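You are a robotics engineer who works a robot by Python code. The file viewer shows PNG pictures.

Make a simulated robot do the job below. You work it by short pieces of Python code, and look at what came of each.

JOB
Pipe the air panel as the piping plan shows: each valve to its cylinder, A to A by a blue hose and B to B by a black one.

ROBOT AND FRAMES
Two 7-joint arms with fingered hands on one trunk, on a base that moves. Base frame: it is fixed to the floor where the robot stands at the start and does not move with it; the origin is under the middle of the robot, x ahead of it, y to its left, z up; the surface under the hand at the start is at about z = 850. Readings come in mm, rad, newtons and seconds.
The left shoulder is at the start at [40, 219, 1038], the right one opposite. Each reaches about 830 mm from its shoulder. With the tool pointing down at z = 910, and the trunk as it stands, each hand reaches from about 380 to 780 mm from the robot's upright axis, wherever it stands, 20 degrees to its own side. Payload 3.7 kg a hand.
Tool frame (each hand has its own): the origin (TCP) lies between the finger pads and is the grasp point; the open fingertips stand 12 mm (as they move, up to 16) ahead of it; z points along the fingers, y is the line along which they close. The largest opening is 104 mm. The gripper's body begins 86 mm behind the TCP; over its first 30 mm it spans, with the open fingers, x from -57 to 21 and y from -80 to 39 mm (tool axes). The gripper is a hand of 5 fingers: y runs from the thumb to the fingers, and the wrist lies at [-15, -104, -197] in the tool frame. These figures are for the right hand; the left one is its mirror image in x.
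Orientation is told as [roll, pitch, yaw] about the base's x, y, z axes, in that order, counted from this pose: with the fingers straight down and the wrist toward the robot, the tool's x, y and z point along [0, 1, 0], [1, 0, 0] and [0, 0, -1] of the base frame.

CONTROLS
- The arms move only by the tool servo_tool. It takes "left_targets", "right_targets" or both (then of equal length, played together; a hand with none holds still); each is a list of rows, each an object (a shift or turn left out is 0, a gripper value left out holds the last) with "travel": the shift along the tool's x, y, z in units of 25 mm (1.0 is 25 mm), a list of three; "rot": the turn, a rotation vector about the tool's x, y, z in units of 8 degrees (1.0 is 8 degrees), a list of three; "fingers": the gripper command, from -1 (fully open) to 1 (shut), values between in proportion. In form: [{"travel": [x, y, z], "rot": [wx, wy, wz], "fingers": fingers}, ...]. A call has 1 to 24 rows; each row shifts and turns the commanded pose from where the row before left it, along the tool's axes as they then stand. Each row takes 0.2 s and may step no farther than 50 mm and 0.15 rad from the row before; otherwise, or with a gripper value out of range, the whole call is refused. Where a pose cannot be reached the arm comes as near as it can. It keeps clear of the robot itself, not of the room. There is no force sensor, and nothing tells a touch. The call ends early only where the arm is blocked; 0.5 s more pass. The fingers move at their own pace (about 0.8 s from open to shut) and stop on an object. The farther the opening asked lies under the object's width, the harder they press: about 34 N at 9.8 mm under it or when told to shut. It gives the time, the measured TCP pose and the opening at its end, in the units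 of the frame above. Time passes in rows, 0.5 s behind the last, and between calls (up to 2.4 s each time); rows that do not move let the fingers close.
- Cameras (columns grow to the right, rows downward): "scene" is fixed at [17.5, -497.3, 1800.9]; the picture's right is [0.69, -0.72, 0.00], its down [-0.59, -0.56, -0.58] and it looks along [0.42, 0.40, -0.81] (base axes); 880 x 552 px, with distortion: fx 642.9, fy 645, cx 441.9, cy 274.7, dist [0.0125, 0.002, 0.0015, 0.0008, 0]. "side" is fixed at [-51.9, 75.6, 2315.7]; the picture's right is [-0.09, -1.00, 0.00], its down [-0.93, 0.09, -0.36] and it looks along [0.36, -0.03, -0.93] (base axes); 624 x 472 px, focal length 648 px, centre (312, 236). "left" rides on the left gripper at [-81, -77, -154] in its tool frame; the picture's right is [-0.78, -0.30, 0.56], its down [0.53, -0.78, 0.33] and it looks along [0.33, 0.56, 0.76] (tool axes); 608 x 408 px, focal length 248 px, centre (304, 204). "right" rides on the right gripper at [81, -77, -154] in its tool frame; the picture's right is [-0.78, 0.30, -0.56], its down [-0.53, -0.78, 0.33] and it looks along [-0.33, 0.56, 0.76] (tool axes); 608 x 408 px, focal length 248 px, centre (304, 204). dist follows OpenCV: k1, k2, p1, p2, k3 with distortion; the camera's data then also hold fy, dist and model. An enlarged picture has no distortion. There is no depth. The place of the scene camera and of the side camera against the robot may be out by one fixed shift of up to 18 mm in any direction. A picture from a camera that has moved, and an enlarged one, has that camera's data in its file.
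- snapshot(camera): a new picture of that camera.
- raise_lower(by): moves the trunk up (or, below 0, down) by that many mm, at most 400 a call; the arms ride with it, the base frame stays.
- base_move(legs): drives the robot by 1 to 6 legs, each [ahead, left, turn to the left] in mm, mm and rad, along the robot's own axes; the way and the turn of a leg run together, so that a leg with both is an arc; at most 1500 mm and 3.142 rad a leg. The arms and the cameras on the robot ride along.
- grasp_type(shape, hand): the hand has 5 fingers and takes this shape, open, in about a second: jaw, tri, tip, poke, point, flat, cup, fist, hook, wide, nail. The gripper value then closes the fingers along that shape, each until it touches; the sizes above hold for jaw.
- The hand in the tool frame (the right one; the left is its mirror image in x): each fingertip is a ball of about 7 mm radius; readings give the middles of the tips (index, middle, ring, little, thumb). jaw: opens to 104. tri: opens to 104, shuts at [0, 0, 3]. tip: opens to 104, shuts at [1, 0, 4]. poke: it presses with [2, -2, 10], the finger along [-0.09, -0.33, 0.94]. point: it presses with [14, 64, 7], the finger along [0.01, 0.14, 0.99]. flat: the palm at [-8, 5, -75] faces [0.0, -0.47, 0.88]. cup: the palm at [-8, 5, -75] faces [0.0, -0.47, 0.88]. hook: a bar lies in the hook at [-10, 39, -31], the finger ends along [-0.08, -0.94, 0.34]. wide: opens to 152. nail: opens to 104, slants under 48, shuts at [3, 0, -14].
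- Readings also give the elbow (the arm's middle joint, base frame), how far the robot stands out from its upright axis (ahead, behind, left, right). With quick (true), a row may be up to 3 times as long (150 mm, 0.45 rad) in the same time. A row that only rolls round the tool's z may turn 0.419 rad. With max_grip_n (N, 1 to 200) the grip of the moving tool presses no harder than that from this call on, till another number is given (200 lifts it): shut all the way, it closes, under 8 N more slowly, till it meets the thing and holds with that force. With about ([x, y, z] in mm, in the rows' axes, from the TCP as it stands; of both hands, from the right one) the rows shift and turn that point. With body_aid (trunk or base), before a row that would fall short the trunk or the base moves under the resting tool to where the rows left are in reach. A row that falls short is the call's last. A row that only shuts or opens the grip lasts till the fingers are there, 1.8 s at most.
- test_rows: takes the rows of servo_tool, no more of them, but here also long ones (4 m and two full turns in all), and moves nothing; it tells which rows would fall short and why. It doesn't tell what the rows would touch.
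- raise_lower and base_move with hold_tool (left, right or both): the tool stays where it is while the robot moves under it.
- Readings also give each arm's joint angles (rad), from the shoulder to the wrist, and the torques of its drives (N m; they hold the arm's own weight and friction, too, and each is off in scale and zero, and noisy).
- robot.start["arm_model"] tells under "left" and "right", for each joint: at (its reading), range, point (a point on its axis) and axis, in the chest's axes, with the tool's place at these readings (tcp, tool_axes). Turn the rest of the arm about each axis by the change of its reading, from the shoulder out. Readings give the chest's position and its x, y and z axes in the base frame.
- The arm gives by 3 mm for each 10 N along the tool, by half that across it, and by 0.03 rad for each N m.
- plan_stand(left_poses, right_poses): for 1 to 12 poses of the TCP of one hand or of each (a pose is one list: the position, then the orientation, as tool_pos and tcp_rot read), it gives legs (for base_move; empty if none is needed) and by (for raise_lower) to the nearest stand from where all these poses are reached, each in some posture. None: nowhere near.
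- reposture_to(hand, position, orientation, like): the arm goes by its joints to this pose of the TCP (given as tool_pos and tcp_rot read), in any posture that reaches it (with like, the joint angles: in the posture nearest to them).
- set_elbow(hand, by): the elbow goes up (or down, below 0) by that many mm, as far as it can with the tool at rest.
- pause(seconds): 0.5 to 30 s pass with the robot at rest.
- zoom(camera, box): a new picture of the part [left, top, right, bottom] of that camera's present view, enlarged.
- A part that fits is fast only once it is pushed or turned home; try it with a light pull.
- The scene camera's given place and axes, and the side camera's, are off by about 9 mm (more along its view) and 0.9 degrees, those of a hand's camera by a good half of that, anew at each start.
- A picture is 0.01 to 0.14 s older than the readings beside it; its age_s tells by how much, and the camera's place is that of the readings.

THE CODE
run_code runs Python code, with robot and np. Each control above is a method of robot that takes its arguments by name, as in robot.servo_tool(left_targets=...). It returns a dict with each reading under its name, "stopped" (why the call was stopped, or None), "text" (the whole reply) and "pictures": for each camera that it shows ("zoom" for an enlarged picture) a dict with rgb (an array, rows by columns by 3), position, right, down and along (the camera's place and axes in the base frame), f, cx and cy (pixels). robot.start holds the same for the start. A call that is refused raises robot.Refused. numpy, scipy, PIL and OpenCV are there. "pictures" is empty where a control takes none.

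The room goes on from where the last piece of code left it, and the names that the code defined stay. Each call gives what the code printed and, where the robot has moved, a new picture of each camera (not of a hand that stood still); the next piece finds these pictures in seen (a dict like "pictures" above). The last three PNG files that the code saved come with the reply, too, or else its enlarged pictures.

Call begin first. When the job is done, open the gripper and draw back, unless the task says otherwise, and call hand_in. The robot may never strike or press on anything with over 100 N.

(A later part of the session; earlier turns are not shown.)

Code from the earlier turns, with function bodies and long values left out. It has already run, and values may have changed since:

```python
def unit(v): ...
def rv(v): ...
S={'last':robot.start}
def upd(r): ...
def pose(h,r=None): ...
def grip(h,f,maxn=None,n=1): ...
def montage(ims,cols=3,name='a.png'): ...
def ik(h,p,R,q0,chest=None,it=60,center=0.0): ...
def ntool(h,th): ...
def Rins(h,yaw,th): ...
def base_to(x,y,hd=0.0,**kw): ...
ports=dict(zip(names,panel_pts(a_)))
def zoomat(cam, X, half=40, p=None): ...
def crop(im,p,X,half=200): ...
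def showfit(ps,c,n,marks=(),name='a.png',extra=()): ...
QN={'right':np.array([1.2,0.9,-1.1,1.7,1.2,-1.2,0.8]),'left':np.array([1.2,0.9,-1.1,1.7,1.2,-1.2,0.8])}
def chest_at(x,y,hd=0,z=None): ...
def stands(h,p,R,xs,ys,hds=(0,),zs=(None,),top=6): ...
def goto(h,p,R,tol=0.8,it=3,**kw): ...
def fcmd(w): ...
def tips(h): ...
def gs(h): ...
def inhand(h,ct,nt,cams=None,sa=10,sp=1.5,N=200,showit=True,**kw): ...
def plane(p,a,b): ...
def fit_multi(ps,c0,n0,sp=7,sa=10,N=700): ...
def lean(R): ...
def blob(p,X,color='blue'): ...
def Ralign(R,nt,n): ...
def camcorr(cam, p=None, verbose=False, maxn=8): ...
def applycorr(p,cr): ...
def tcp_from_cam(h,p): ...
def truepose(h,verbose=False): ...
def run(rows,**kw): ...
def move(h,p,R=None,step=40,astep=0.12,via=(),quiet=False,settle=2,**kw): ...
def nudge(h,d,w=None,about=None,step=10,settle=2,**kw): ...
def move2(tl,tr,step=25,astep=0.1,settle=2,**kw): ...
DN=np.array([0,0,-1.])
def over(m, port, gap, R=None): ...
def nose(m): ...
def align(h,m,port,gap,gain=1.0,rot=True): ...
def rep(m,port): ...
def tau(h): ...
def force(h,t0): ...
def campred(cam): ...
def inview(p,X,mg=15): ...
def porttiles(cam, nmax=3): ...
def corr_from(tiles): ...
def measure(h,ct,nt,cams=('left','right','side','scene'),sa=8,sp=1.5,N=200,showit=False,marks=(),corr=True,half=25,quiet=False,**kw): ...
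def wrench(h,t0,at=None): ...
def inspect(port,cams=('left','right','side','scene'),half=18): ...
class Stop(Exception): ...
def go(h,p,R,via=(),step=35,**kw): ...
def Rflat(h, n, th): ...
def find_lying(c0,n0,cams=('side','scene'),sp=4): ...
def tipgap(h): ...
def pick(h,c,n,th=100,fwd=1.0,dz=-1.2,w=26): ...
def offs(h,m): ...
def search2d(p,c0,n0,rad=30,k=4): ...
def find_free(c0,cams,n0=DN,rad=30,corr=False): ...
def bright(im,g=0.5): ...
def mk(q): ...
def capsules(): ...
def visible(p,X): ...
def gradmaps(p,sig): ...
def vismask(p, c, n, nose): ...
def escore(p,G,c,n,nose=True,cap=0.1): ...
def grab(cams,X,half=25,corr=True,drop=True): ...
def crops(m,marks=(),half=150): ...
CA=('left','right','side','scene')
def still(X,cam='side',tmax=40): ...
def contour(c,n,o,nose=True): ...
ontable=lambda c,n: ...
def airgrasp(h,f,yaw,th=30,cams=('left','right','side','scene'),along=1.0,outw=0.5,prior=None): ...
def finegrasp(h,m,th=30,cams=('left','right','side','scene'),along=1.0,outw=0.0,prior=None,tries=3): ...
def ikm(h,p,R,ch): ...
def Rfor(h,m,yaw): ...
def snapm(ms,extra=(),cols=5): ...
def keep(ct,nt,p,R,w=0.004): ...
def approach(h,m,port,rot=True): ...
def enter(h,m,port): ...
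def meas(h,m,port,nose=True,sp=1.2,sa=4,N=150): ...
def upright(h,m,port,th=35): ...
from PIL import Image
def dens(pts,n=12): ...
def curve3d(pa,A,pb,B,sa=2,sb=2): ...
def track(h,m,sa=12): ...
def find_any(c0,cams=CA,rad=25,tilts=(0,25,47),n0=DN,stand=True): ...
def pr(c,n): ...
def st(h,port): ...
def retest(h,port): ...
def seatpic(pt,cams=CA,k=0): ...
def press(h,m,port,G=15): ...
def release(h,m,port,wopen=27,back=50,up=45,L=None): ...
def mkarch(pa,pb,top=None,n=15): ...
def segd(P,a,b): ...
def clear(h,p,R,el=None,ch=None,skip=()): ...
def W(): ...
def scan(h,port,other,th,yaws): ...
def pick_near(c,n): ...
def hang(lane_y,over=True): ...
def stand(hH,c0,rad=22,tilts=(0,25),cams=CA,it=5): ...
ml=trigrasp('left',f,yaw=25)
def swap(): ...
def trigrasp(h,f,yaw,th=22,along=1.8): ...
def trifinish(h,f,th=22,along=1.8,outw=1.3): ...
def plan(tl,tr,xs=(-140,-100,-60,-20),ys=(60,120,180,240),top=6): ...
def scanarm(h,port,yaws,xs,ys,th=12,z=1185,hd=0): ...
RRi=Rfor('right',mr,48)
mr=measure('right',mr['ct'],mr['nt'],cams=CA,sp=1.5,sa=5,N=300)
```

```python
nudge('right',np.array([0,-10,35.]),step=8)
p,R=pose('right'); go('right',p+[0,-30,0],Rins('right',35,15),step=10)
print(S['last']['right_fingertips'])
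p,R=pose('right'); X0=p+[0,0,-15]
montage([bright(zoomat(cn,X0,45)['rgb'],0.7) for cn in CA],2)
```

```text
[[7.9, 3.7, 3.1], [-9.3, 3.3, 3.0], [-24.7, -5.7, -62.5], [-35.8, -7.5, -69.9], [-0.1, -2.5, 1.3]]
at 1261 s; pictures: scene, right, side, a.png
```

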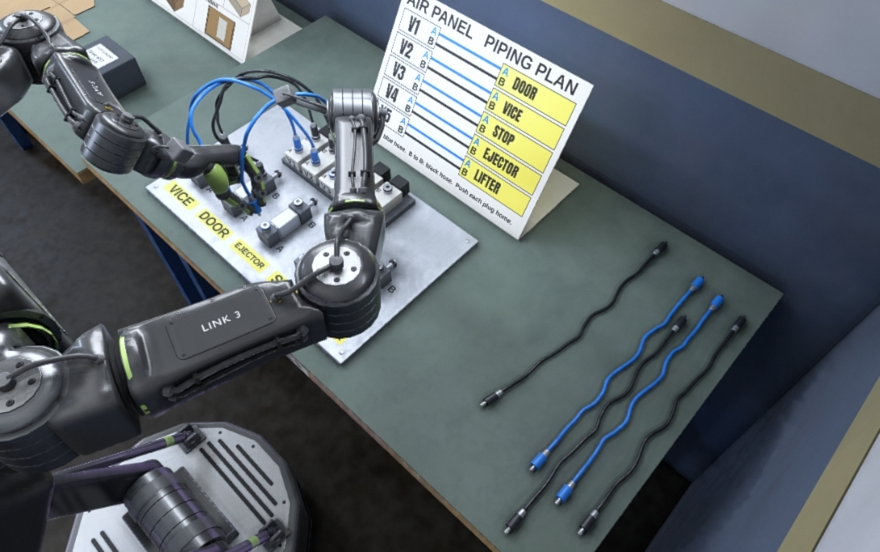

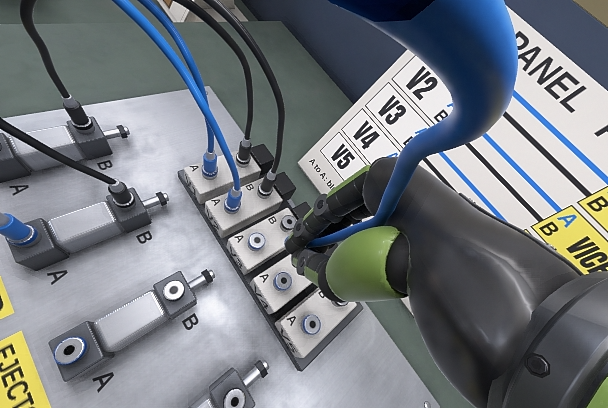

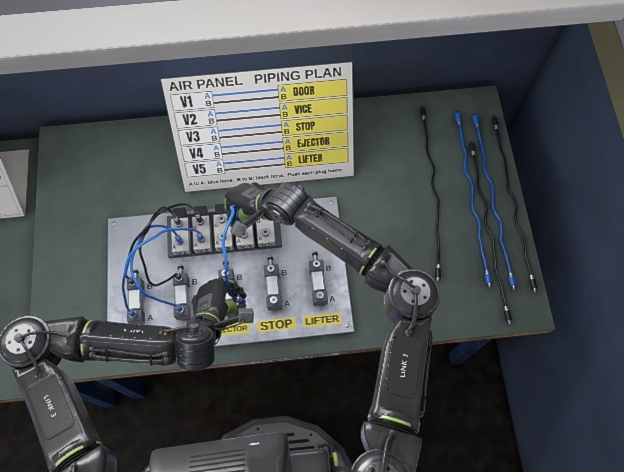

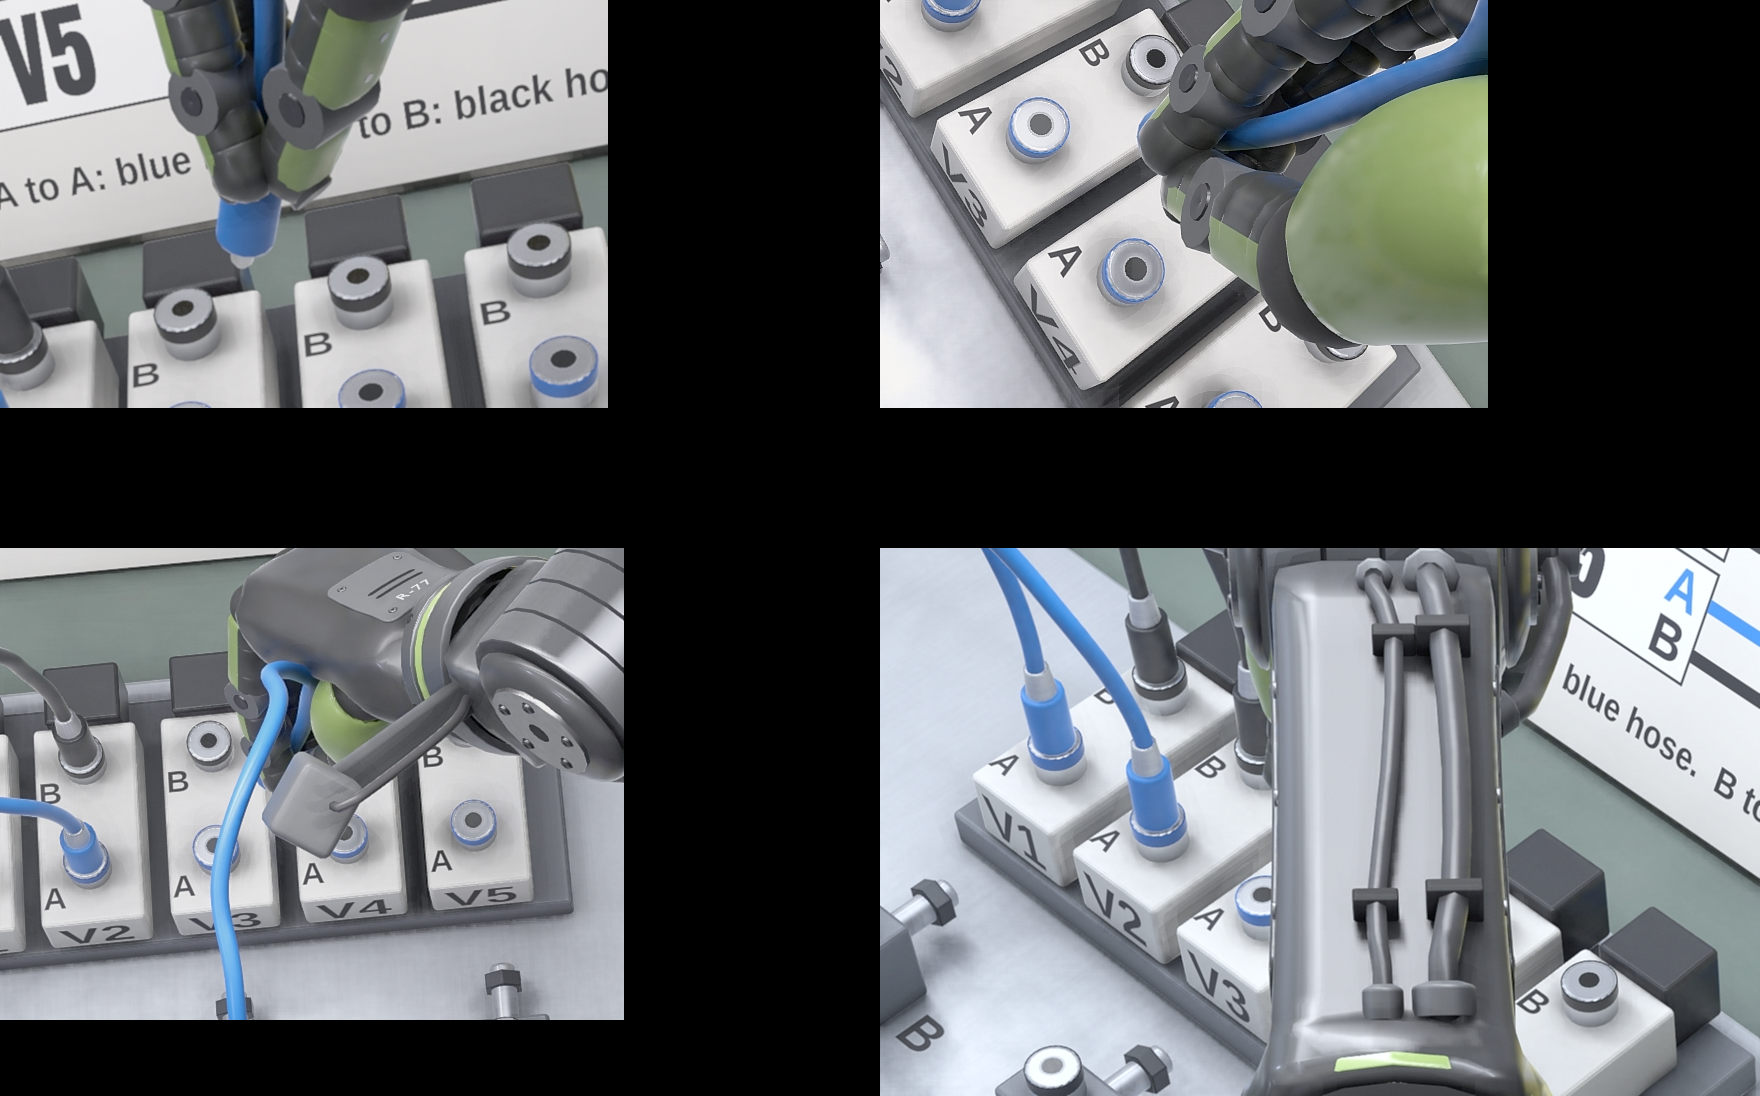

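```python
move2((np.array([340,110,1120.]),Rins('left',0,12)),(np.array([450,-20,1030.]),Rins('right',15,20)),step=20)
base_to(-110,123)
move2((np.array([386,-21,1178.]),Rins('left',-25,0)),(np.array([405,-160,902.]),Rins('right',5,22)),step=15); W()
grip('right',fcmd(30),maxn=10)
upd(robot.grasp_type(shape='tip',hand='right')); grip('right',fcmd(32),maxn=25)
p,R=pose('right'); go('right',p+[0,-55,25],Rins('right',5,33),step=8); upd(robot.pause(seconds=2)); W()
X0=np.array([405,-160,880.])
montage([zoomat(cn,X0,80)['rgb'] for cn in('left','side','right')],3)
```

```text
move2 err [-0.4 -1.1  1. ] [-1.8 -1.3 -0.5]
base [-110.6, 122.0, -0.002]
move2 err [-1.4 -2.1 -0.3] [-0.6 -2.3 -2.3]
w 5.5 0.0
w 6.1 32.3
at 1279 s; pictures: scene, right, left, side, a.png
```

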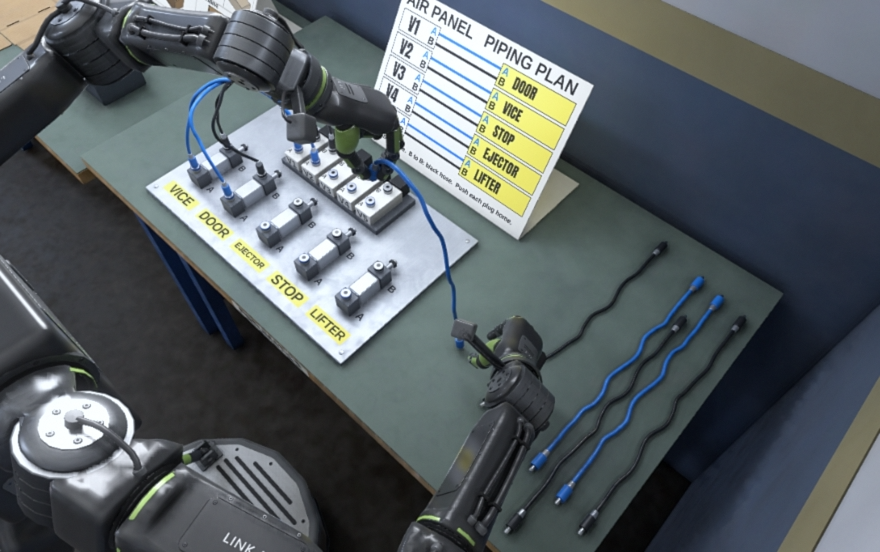

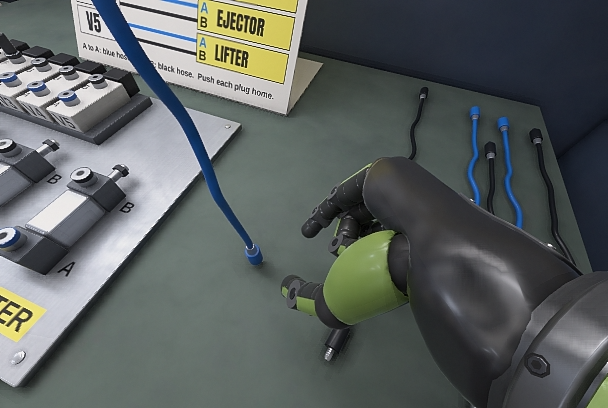

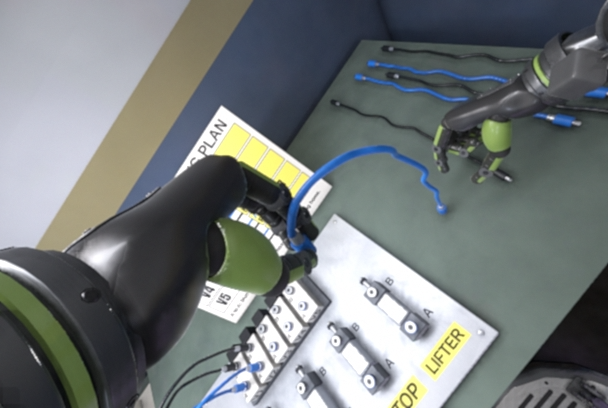

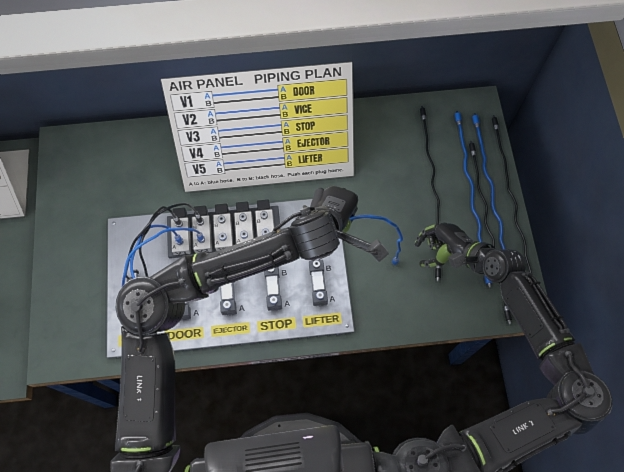

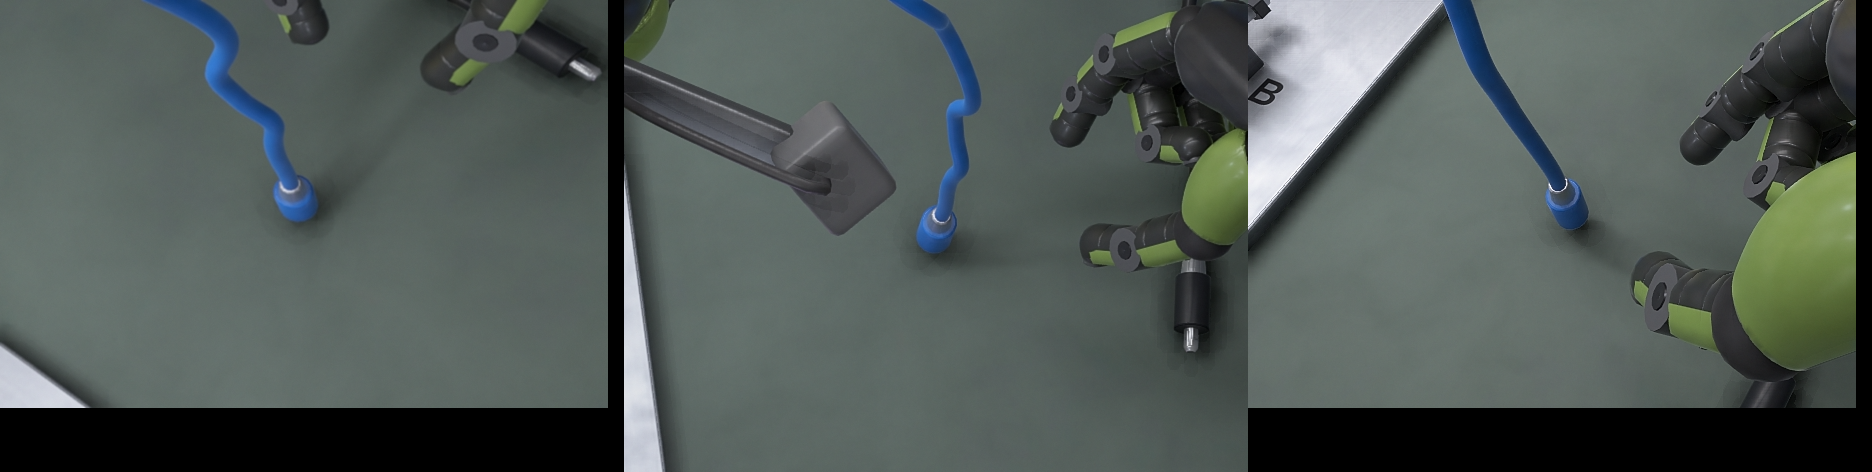

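```python
def tipgrasp(h,f,yaw,th=30,along=1.0):
    nt=ntool(h,th); out=unit(np.cross([0,1,0],nt))*(1 if h=='right' else -1)
    R=Ralign(Rins(h,yaw,th),nt,unit(f['n']+DN)); tg=np.array([0,-0.3,3.4])+along*nt; pr=lambda c,n:3*ontable(c,n)
    pp=f['c']-R@tg; go(h,pp,R,via=[(pp+lean(R)*20+[0,0,8],R)],step=12)
    grip(h,fcmd(21),maxn=5)
    for k in range(5):
        p,R=pose(h); m=measure(h,R.T@(f['c']-p),R.T@f['n'],cams=(h,),corr=False,sp=2,sa=7,N=450,prior=pr); f=m; d=m['ct']-tg
        if m['each'][0]<0.27: montage(crops(m),4); raise Stop('poor fit before closing')
        if (abs(d@nt)<1.5 and abs(d@out)<0.9 and abs(d[1])<1.8) or k==4: break
        nudge(h,m['R']@d*(1 if k==0 else 0.7),settle=3)
    S['pre']=crops(m); print('target',tg.round(1))
    grip(h,1,maxn=5); gs(h); grip(h,1,maxn=10); gs(h)
    m=measure(h,tg,nt,cams=(h,),corr=False,sp=1.5,sa=7,N=450,prior=pr); al,ou=offs(h,m)
    if abs(ou)>3 or m['each'][0]<0.25: snapm([m],S['pre']); S['m']=m; raise Stop('off-centre pinch')
    grip(h,1,maxn=25); gs(h); return m
f=stand('left',np.array([408,-160,870.]),rad=16); snapm([f])
mr=tipgrasp('right',f,yaw=5); snapm([mr],S['pre'],cols=4)
```

```text
free plug [ 411.1 -162.3  869.6] [ 0.049 -0.034 -0.998] 0.34 tilt 3 nose z 849.7
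t 1282.0 c [ 410.  -163.8  869.7] n [ 0.051  0.    -0.999] s [0.42] np [0] ct [-1.2  0.   5.5] th 29.5 ny 0.04
target [-0.5 -0.3  4.3]
w 8.0 tips [1.7, 10.4, 5.1] [0.1, -14.6, 3.2] pos [410.5, -165.5, 876.2]
w 8.1 tips [0.9, 9.7, 3.0] [-0.6, -12.8, 2.2] pos [410.5, -165.4, 876.3]
t 1284.7 c [ 410.3 -163.5  869.9] n [ 0.066 -0.04  -0.997] s [0.44] np [0] ct [-0.9  0.3  5.6] th 31.9 ny 0.05
   plug vs pinch: along 3.1 outward 0.7 gap 22.6 w 8.1
w 7.7 tips [0.9, 9.7, 3.0] [-0.6, -12.8, 2.2] pos [410.5, -165.4, 876.3]
at 1286 s; pictures: scene, right, side, a.png
```

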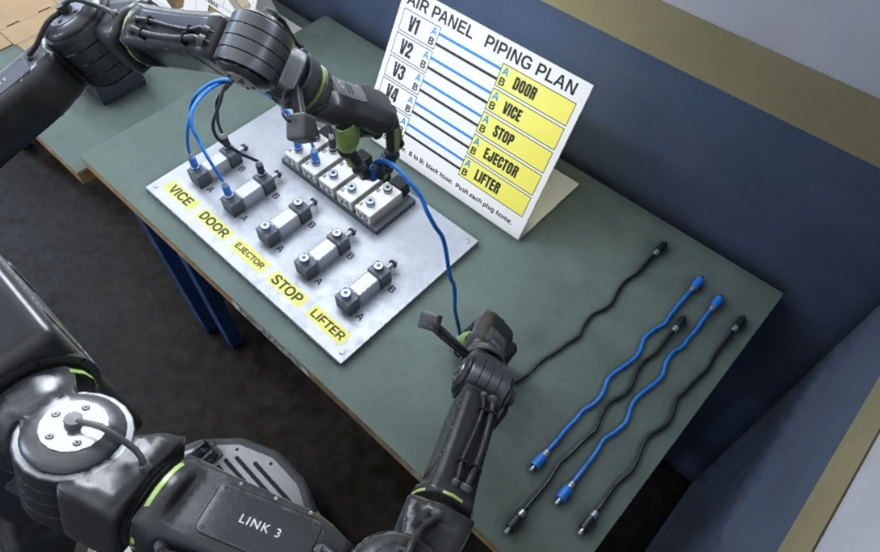

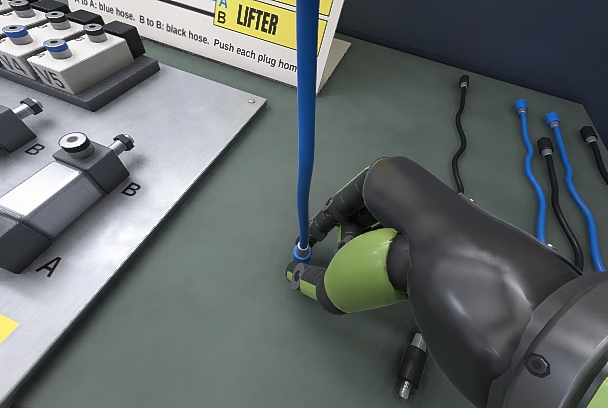

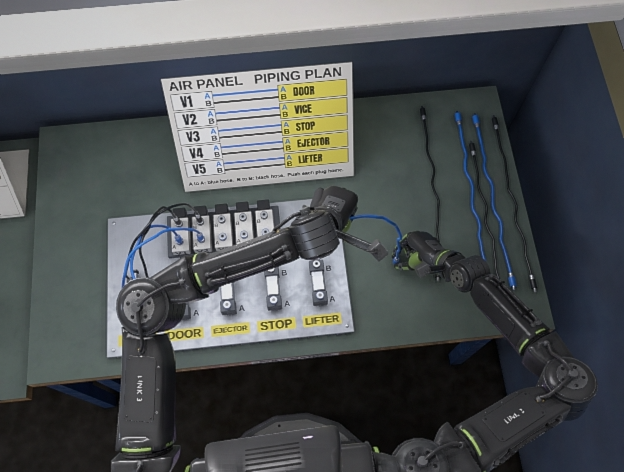

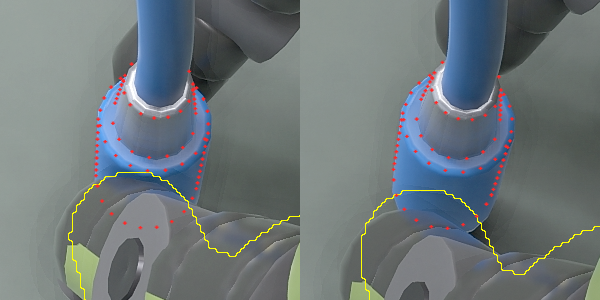

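```python
nudge('right',np.array([0,0,25.]),step=8); mr=track('right',mr,5)
move2((np.array([370,15,1160.]),Rins('left',-12,8)),(np.array([425,-150,960.]),Rins('right',10,31)),step=15); W(); mr=track('right',mr,5)
move2((np.array([350,50,1110.]),Rins('left',0,15)),(np.array([440,-130,1020.]),Rins('right',15,31)),step=15); W(); mr=track('right',mr,5); ml=track('left',ml,5)
snapm([mr,ml],cols=4)
```

```text
t 1287.2 c [ 411.  -162.5  896.2] n [ 0.035 -0.03  -0.999] s [0.43, 0.36, 0.4] np [0, 0] ct [-0.1 -1.1  3.3] th 31.1 ny 0.02
   plug vs pinch: along -0.4 outward -0.4 gap 23.3 w 6.5
move2 err [0.  1.3 1.2] [ 1.7 -1.4 -0.3]
w 5.7 6.6
t 1289.2 c [ 423.9 -146.8  954.5] n [-0.014  0.003 -1.   ] s [0.43, 0.3, 0.35] np [0, 0] ct [-1.1  0.3  5.4] th 30.6 ny -0.02
   plug vs pinch: along 2.0 outward -1.0 gap 23.1 w 6.6
move2 err [-1.   0.  -0.7] [-0.3  1.4 -0.4]
w 5.7 6.6
t 1291.1 c [ 440.8 -129.3 1013.5] n [-0.025  0.014 -1.   ] s [0.4, 0.42, 0.41] np [0, 0] ct [-1.7  0.5  6.9] th 30.0 ny -0.02
   plug vs pinch: along 3.6 outward -0.9 gap 23.1 w 6.6
t 1291.1 c [ 352.    50.2 1104.5] n [-0.135 -0.084 -0.987] s [0.38, 0.26, 0.39] np [0, 0] ct [0.9 1.4 5. ] th 9.9 ny -0.13
   plug vs pinch: along 1.9 outward -4.5 gap 21.2 w 5.7
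at 1291 s; pictures: scene, right, left, side, a.png
```

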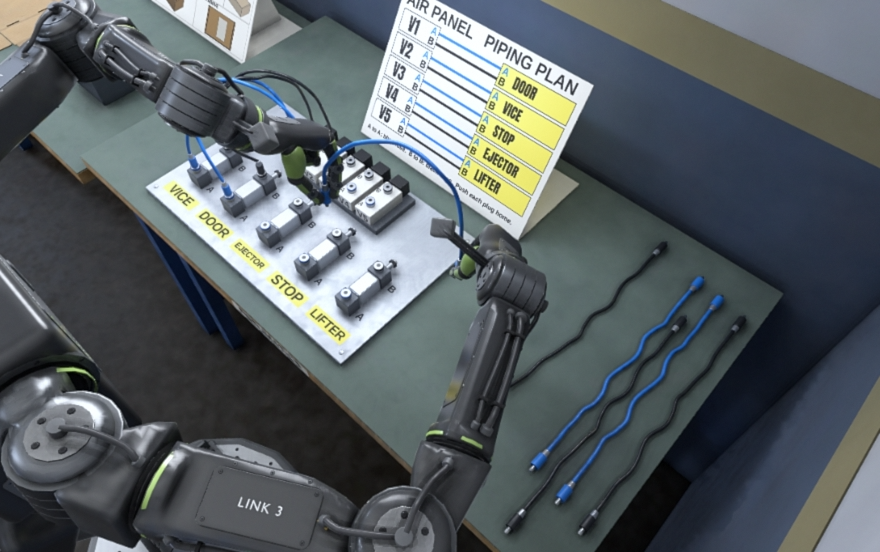

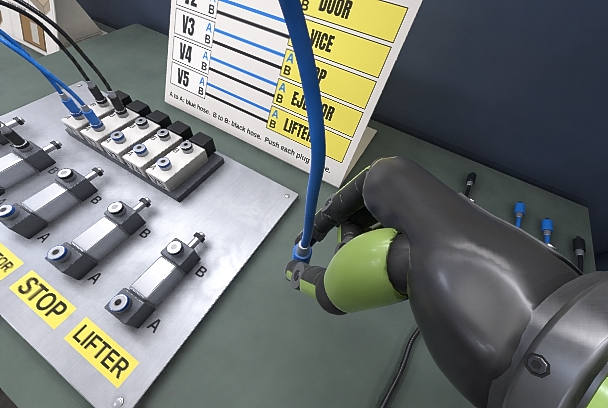

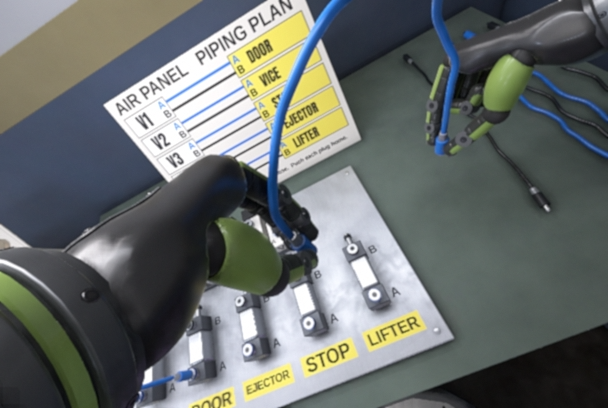

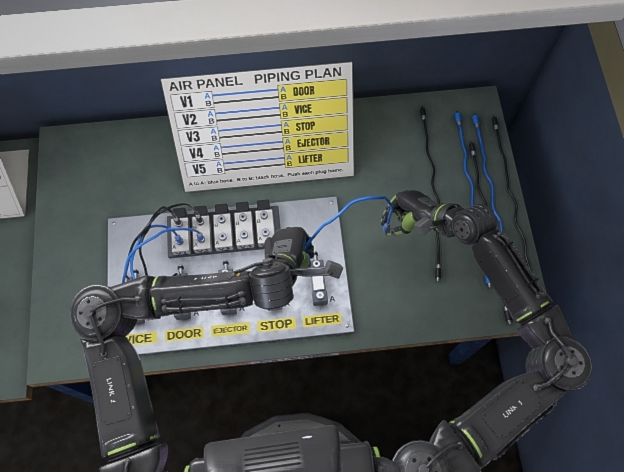

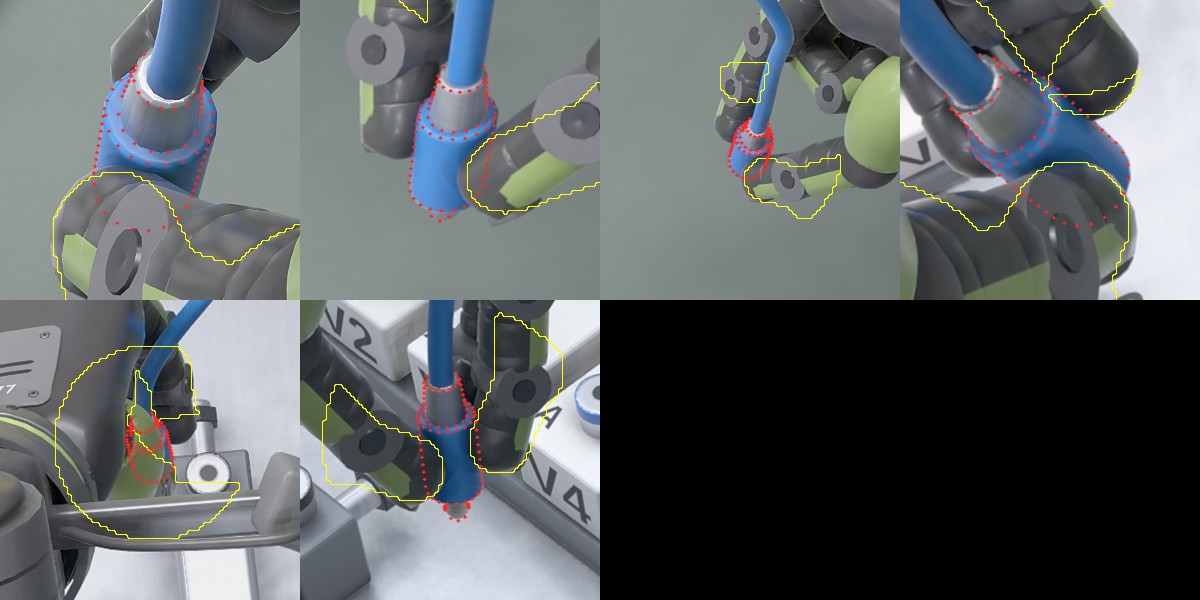

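```python
base_to(-110,190)
RRi=Rfor('right',mr,42)
move2((np.array([305,200,1010.]),Rins('left',15,25)),(np.array([485,140,1000.]),RRi),step=20); W()
def hover(h,m,port,yaw,via=None):
    m=measure(h,m['ct'],m['nt'],cams=CA,sp=1.5,sa=6,N=300)
    if m['each'][0]<0.27 or S['last'][h+'_grip_width']<2: snapm([m]); raise Stop('plug lost?')
    R=Rfor(h,m,yaw); print('clear',clear(h,ports[port]+[0,0,11]-R@m['ct'],R)[0])
    go(h,ports[port]+[0,0,42]-R@m['ct'],R,via=[] if via is None else [(ports[port]+np.array(via,float),R)],step=12)
    m=measure(h,m['ct'],m['nt'],cams=CA,sp=1.5,sa=5,N=300); W(); return m
mr=hover('right',mr,'V3A',42,via=[0,-25,55]); snapm([mr])
```

```text
base [-113.8, 188.8, 0.006]
move2 err [-2.   0.7 -0.5] [-2.7  0.5  0.5]
w 3.7 0.0
t 1296.1 c [486.7 140.8 994.5] n [ 0.055 -0.12  -0.991] s [0.18, 0.15, 0.18, 0.24] np [2, 8] ct [-1.  -0.3  5. ] th 37.6 ny -0.06
Traceback (most recent call last):
  File "code165", line 10, in <module>
    mr=hover('right',mr,'V3A',42,via=[0,-25,55]); snapm([mr])
  File "code165", line 6, in hover
    if m['each'][0]<0.27 or S['last'][h+'_grip_width']<2: snapm([m]); raise Stop('plug lost?')
                                                                      ^^^^^^^^^^^^^^^^^^^^^^^^
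Stop: plug lost?
at 1296 s; pictures: scene, right, left, side, a.png
```

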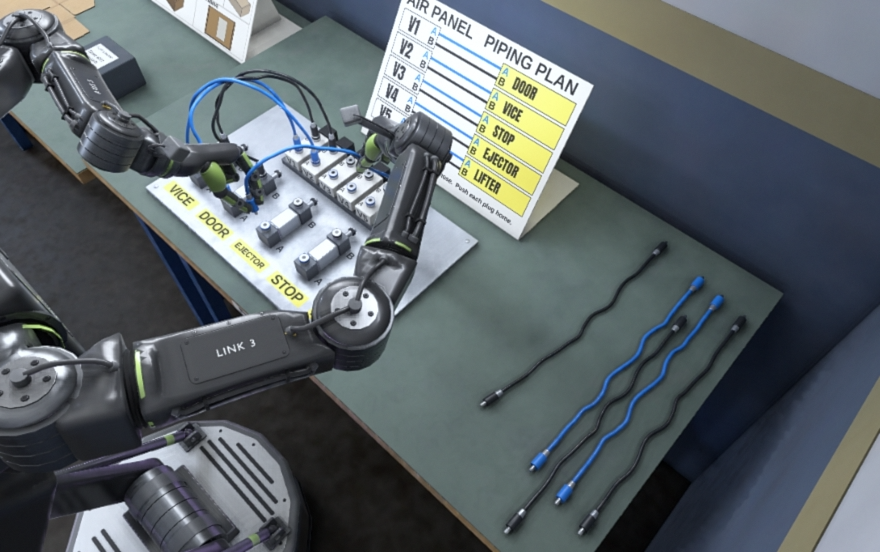

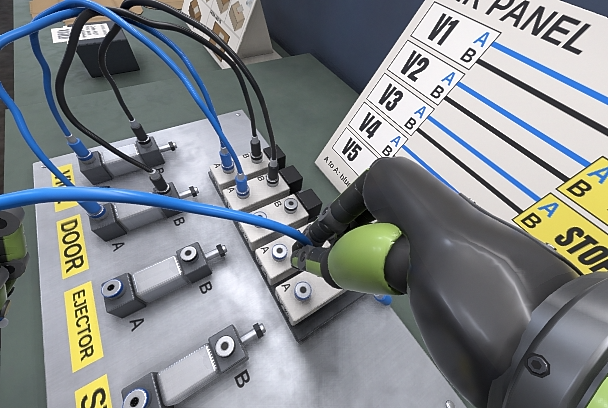

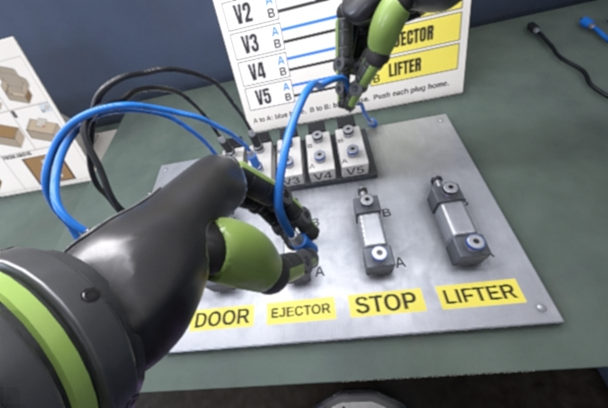

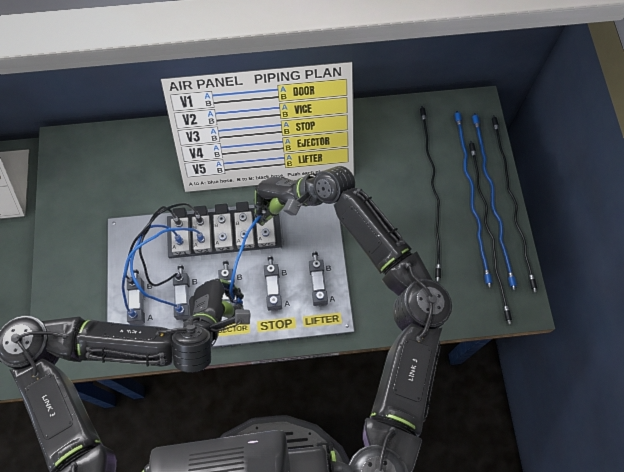

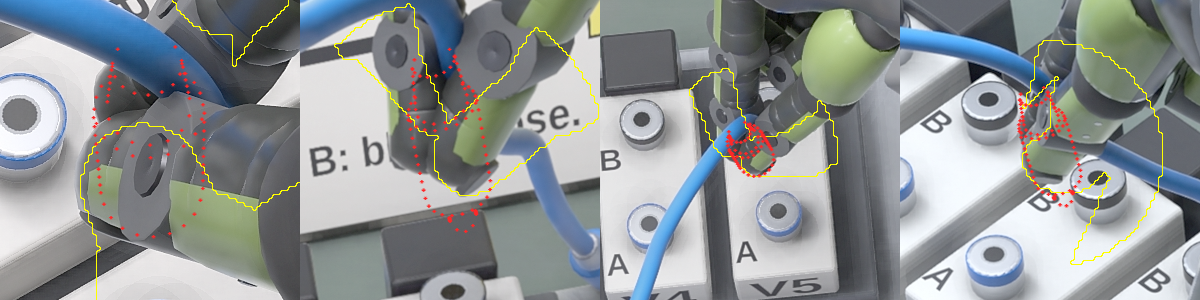

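```python
p,R=pose('right'); go('right',p+[0,-25,-40],R,step=8)
grip('right',fcmd(40),maxn=10)
p,R=pose('right'); go('right',p+[0,0,70],R,step=10)
Image.fromarray(zoomat('side',[520,100,900],130)['rgb']).save('a.png'); W()
```

```text
w 3.7 41.0
at 1303 s; pictures: scene, right, side, a.png
```

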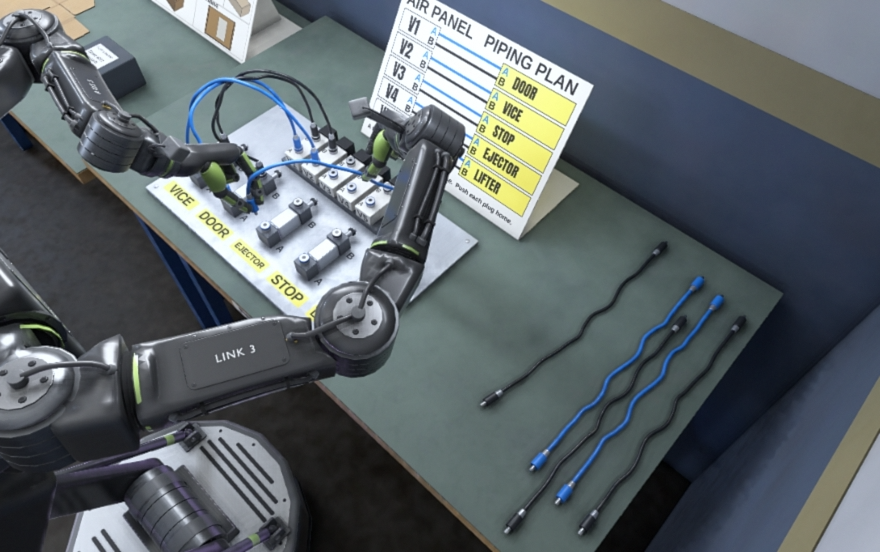

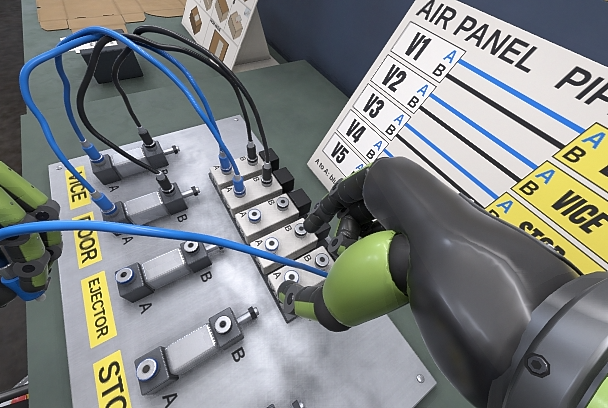

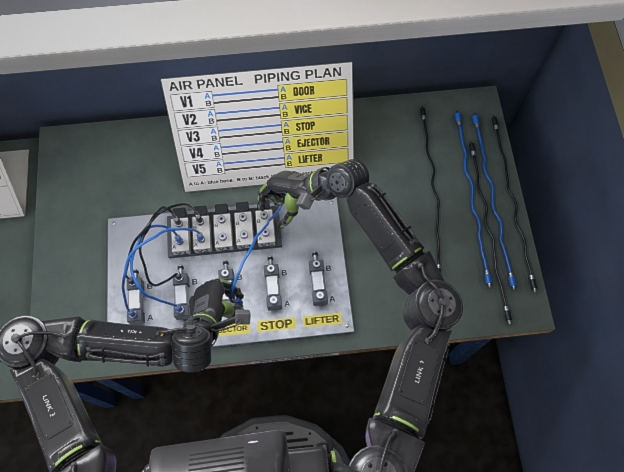

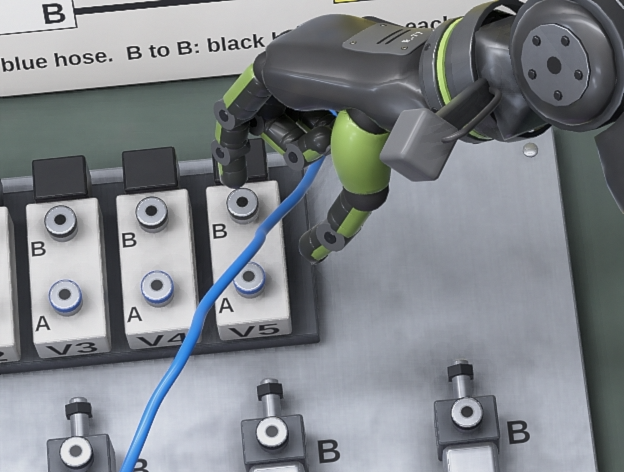

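```python
p,R=pose('right'); go('right',np.array([430,-250,1000.]),Rins('right',0,15),via=[(p+[-10,-60,30],R)],step=25)
ml=track('left',ml,6)
go('left',np.array([390,150,1170.]),Rins('left',0,10),step=15)
go('left',np.array([420,130,1270.]),Rins('left',-10,3),step=10); W()
Image.fromarray(zoomat('side',[480,50,950],170)['rgb']).save('a.png')
```

```text
t 1310.3 c [ 307.8  197.5 1004.7] n [-0.109 -0.305 -0.946] s [0.37, 0.35, 0.43] np [0, 0] ct [0.  1.2 6.7] th 9.2 ny -0.19
   plug vs pinch: along 3.8 outward -5.6 gap 21.0 w 3.7
w 3.7 41.0
at 1321 s; pictures: scene, right, left, side, a.png
```

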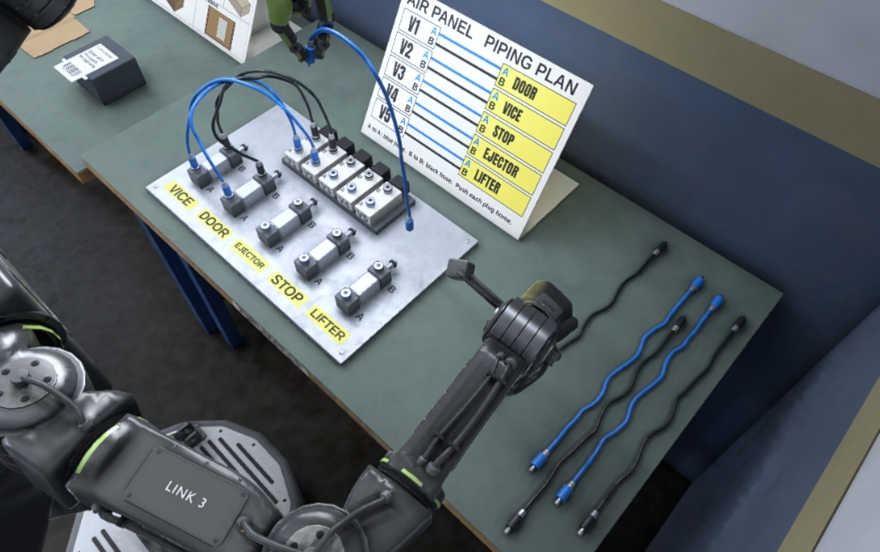

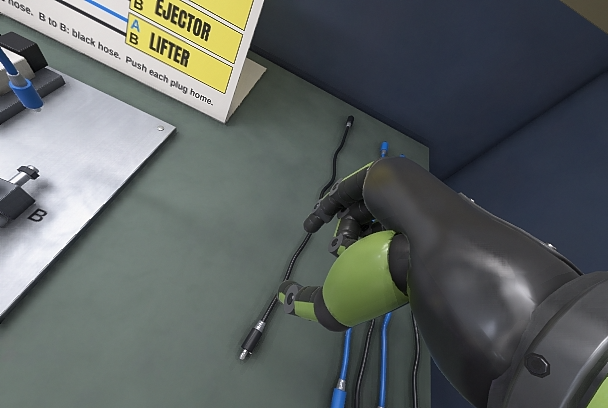

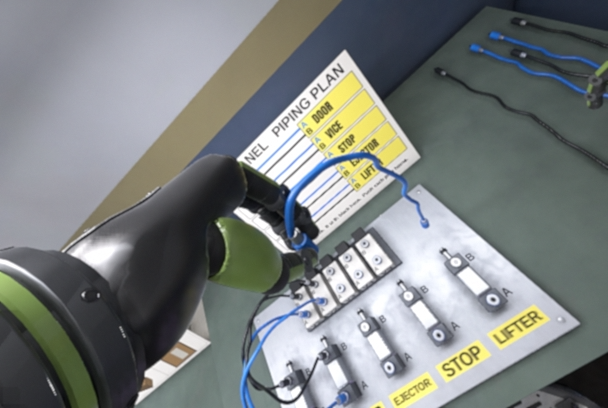

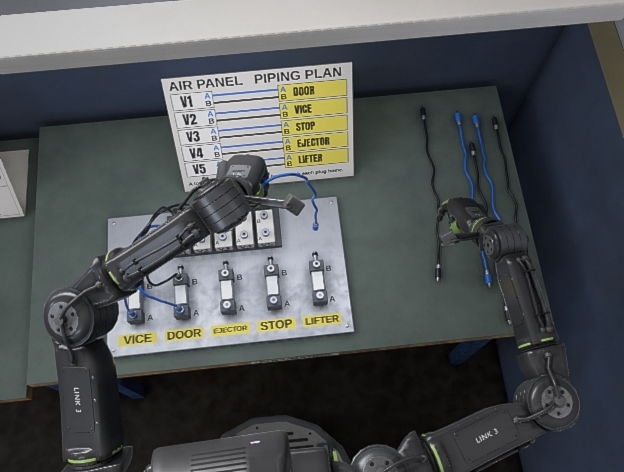

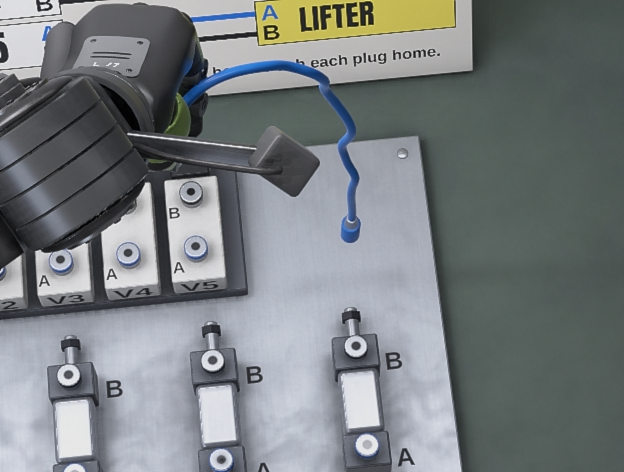

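```python
base_to(-110,123)
go('left',np.array([400,-35,1230.]),Rins('left',-25,0),step=8)
go('left',np.array([400,-35,1178.]),Rins('left',-25,0),step=4); upd(robot.pause(seconds=1))
go('left',np.array([400,15,1140.]),Rins('left',-25,0),step=4); upd(robot.pause(seconds=2))
grip('right',fcmd(30),maxn=25)
X0=np.array([420,-160,880.])
montage([zoomat(cn,X0,80)['rgb'] for cn in('left','side','right')],3); W()
```

```text
base [-106.5, 124.5, -0.005]
w 3.7 29.6
at 1341 s; pictures: scene, right, left, side, a.png
```

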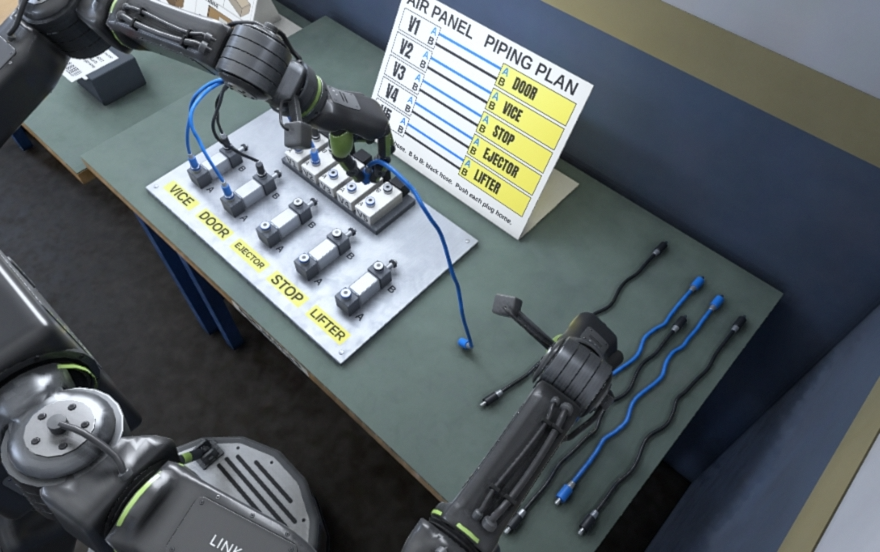

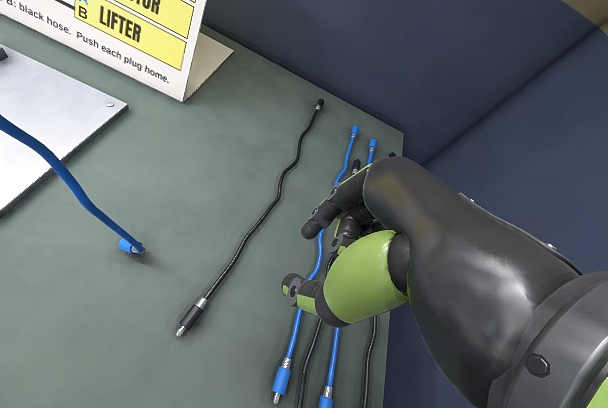

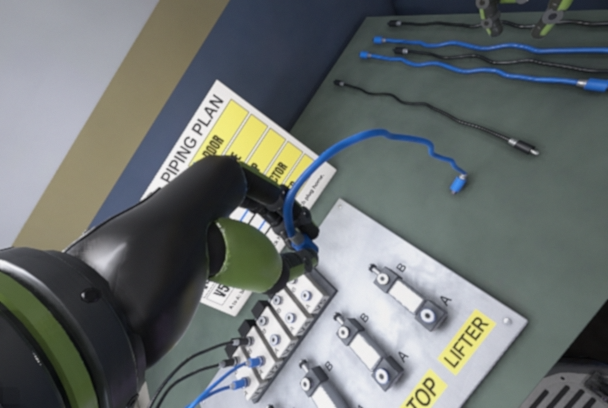

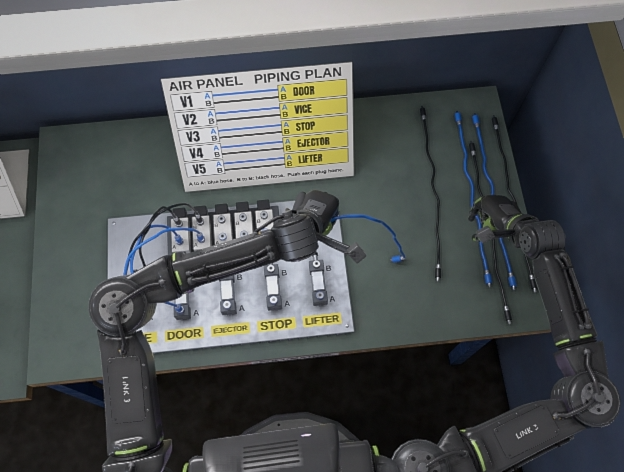

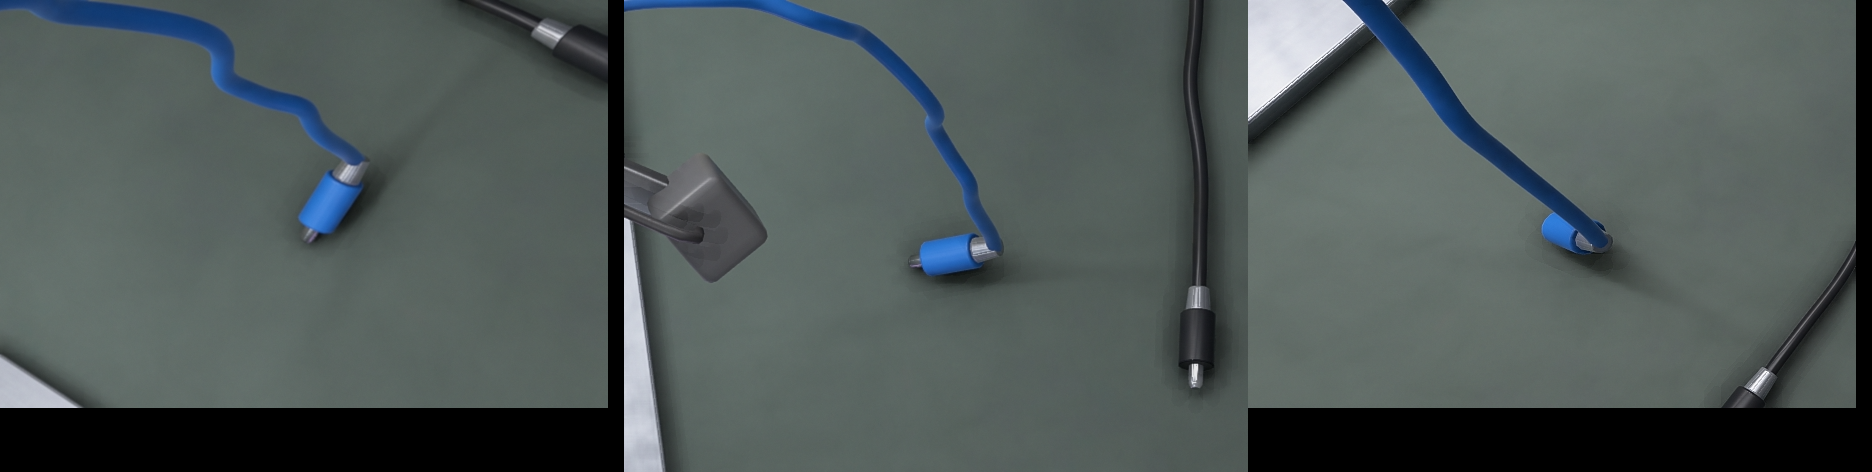

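```python
go('left',np.array([400,-80,1186.]),Rins('left',-25,0),via=[(np.array([400,-20,1186.]),Rins('left',-25,0))],step=6); upd(robot.pause(seconds=2))
ims=[zoomat('side',[420,-190,880.],90)['rgb']]
go('left',np.array([400,10,1168.]),Rins('left',-25,0),via=[(np.array([400,-50,1178.]),Rins('left',-25,0))],step=4); upd(robot.pause(seconds=1))
ims+=[zoomat(cn,[420,-190,880.],90)['rgb'] for cn in('side','right')]
montage(ims,3); W()
```

```text
w 3.7 29.6
at 1355 s; pictures: scene, left, side, a.png
```

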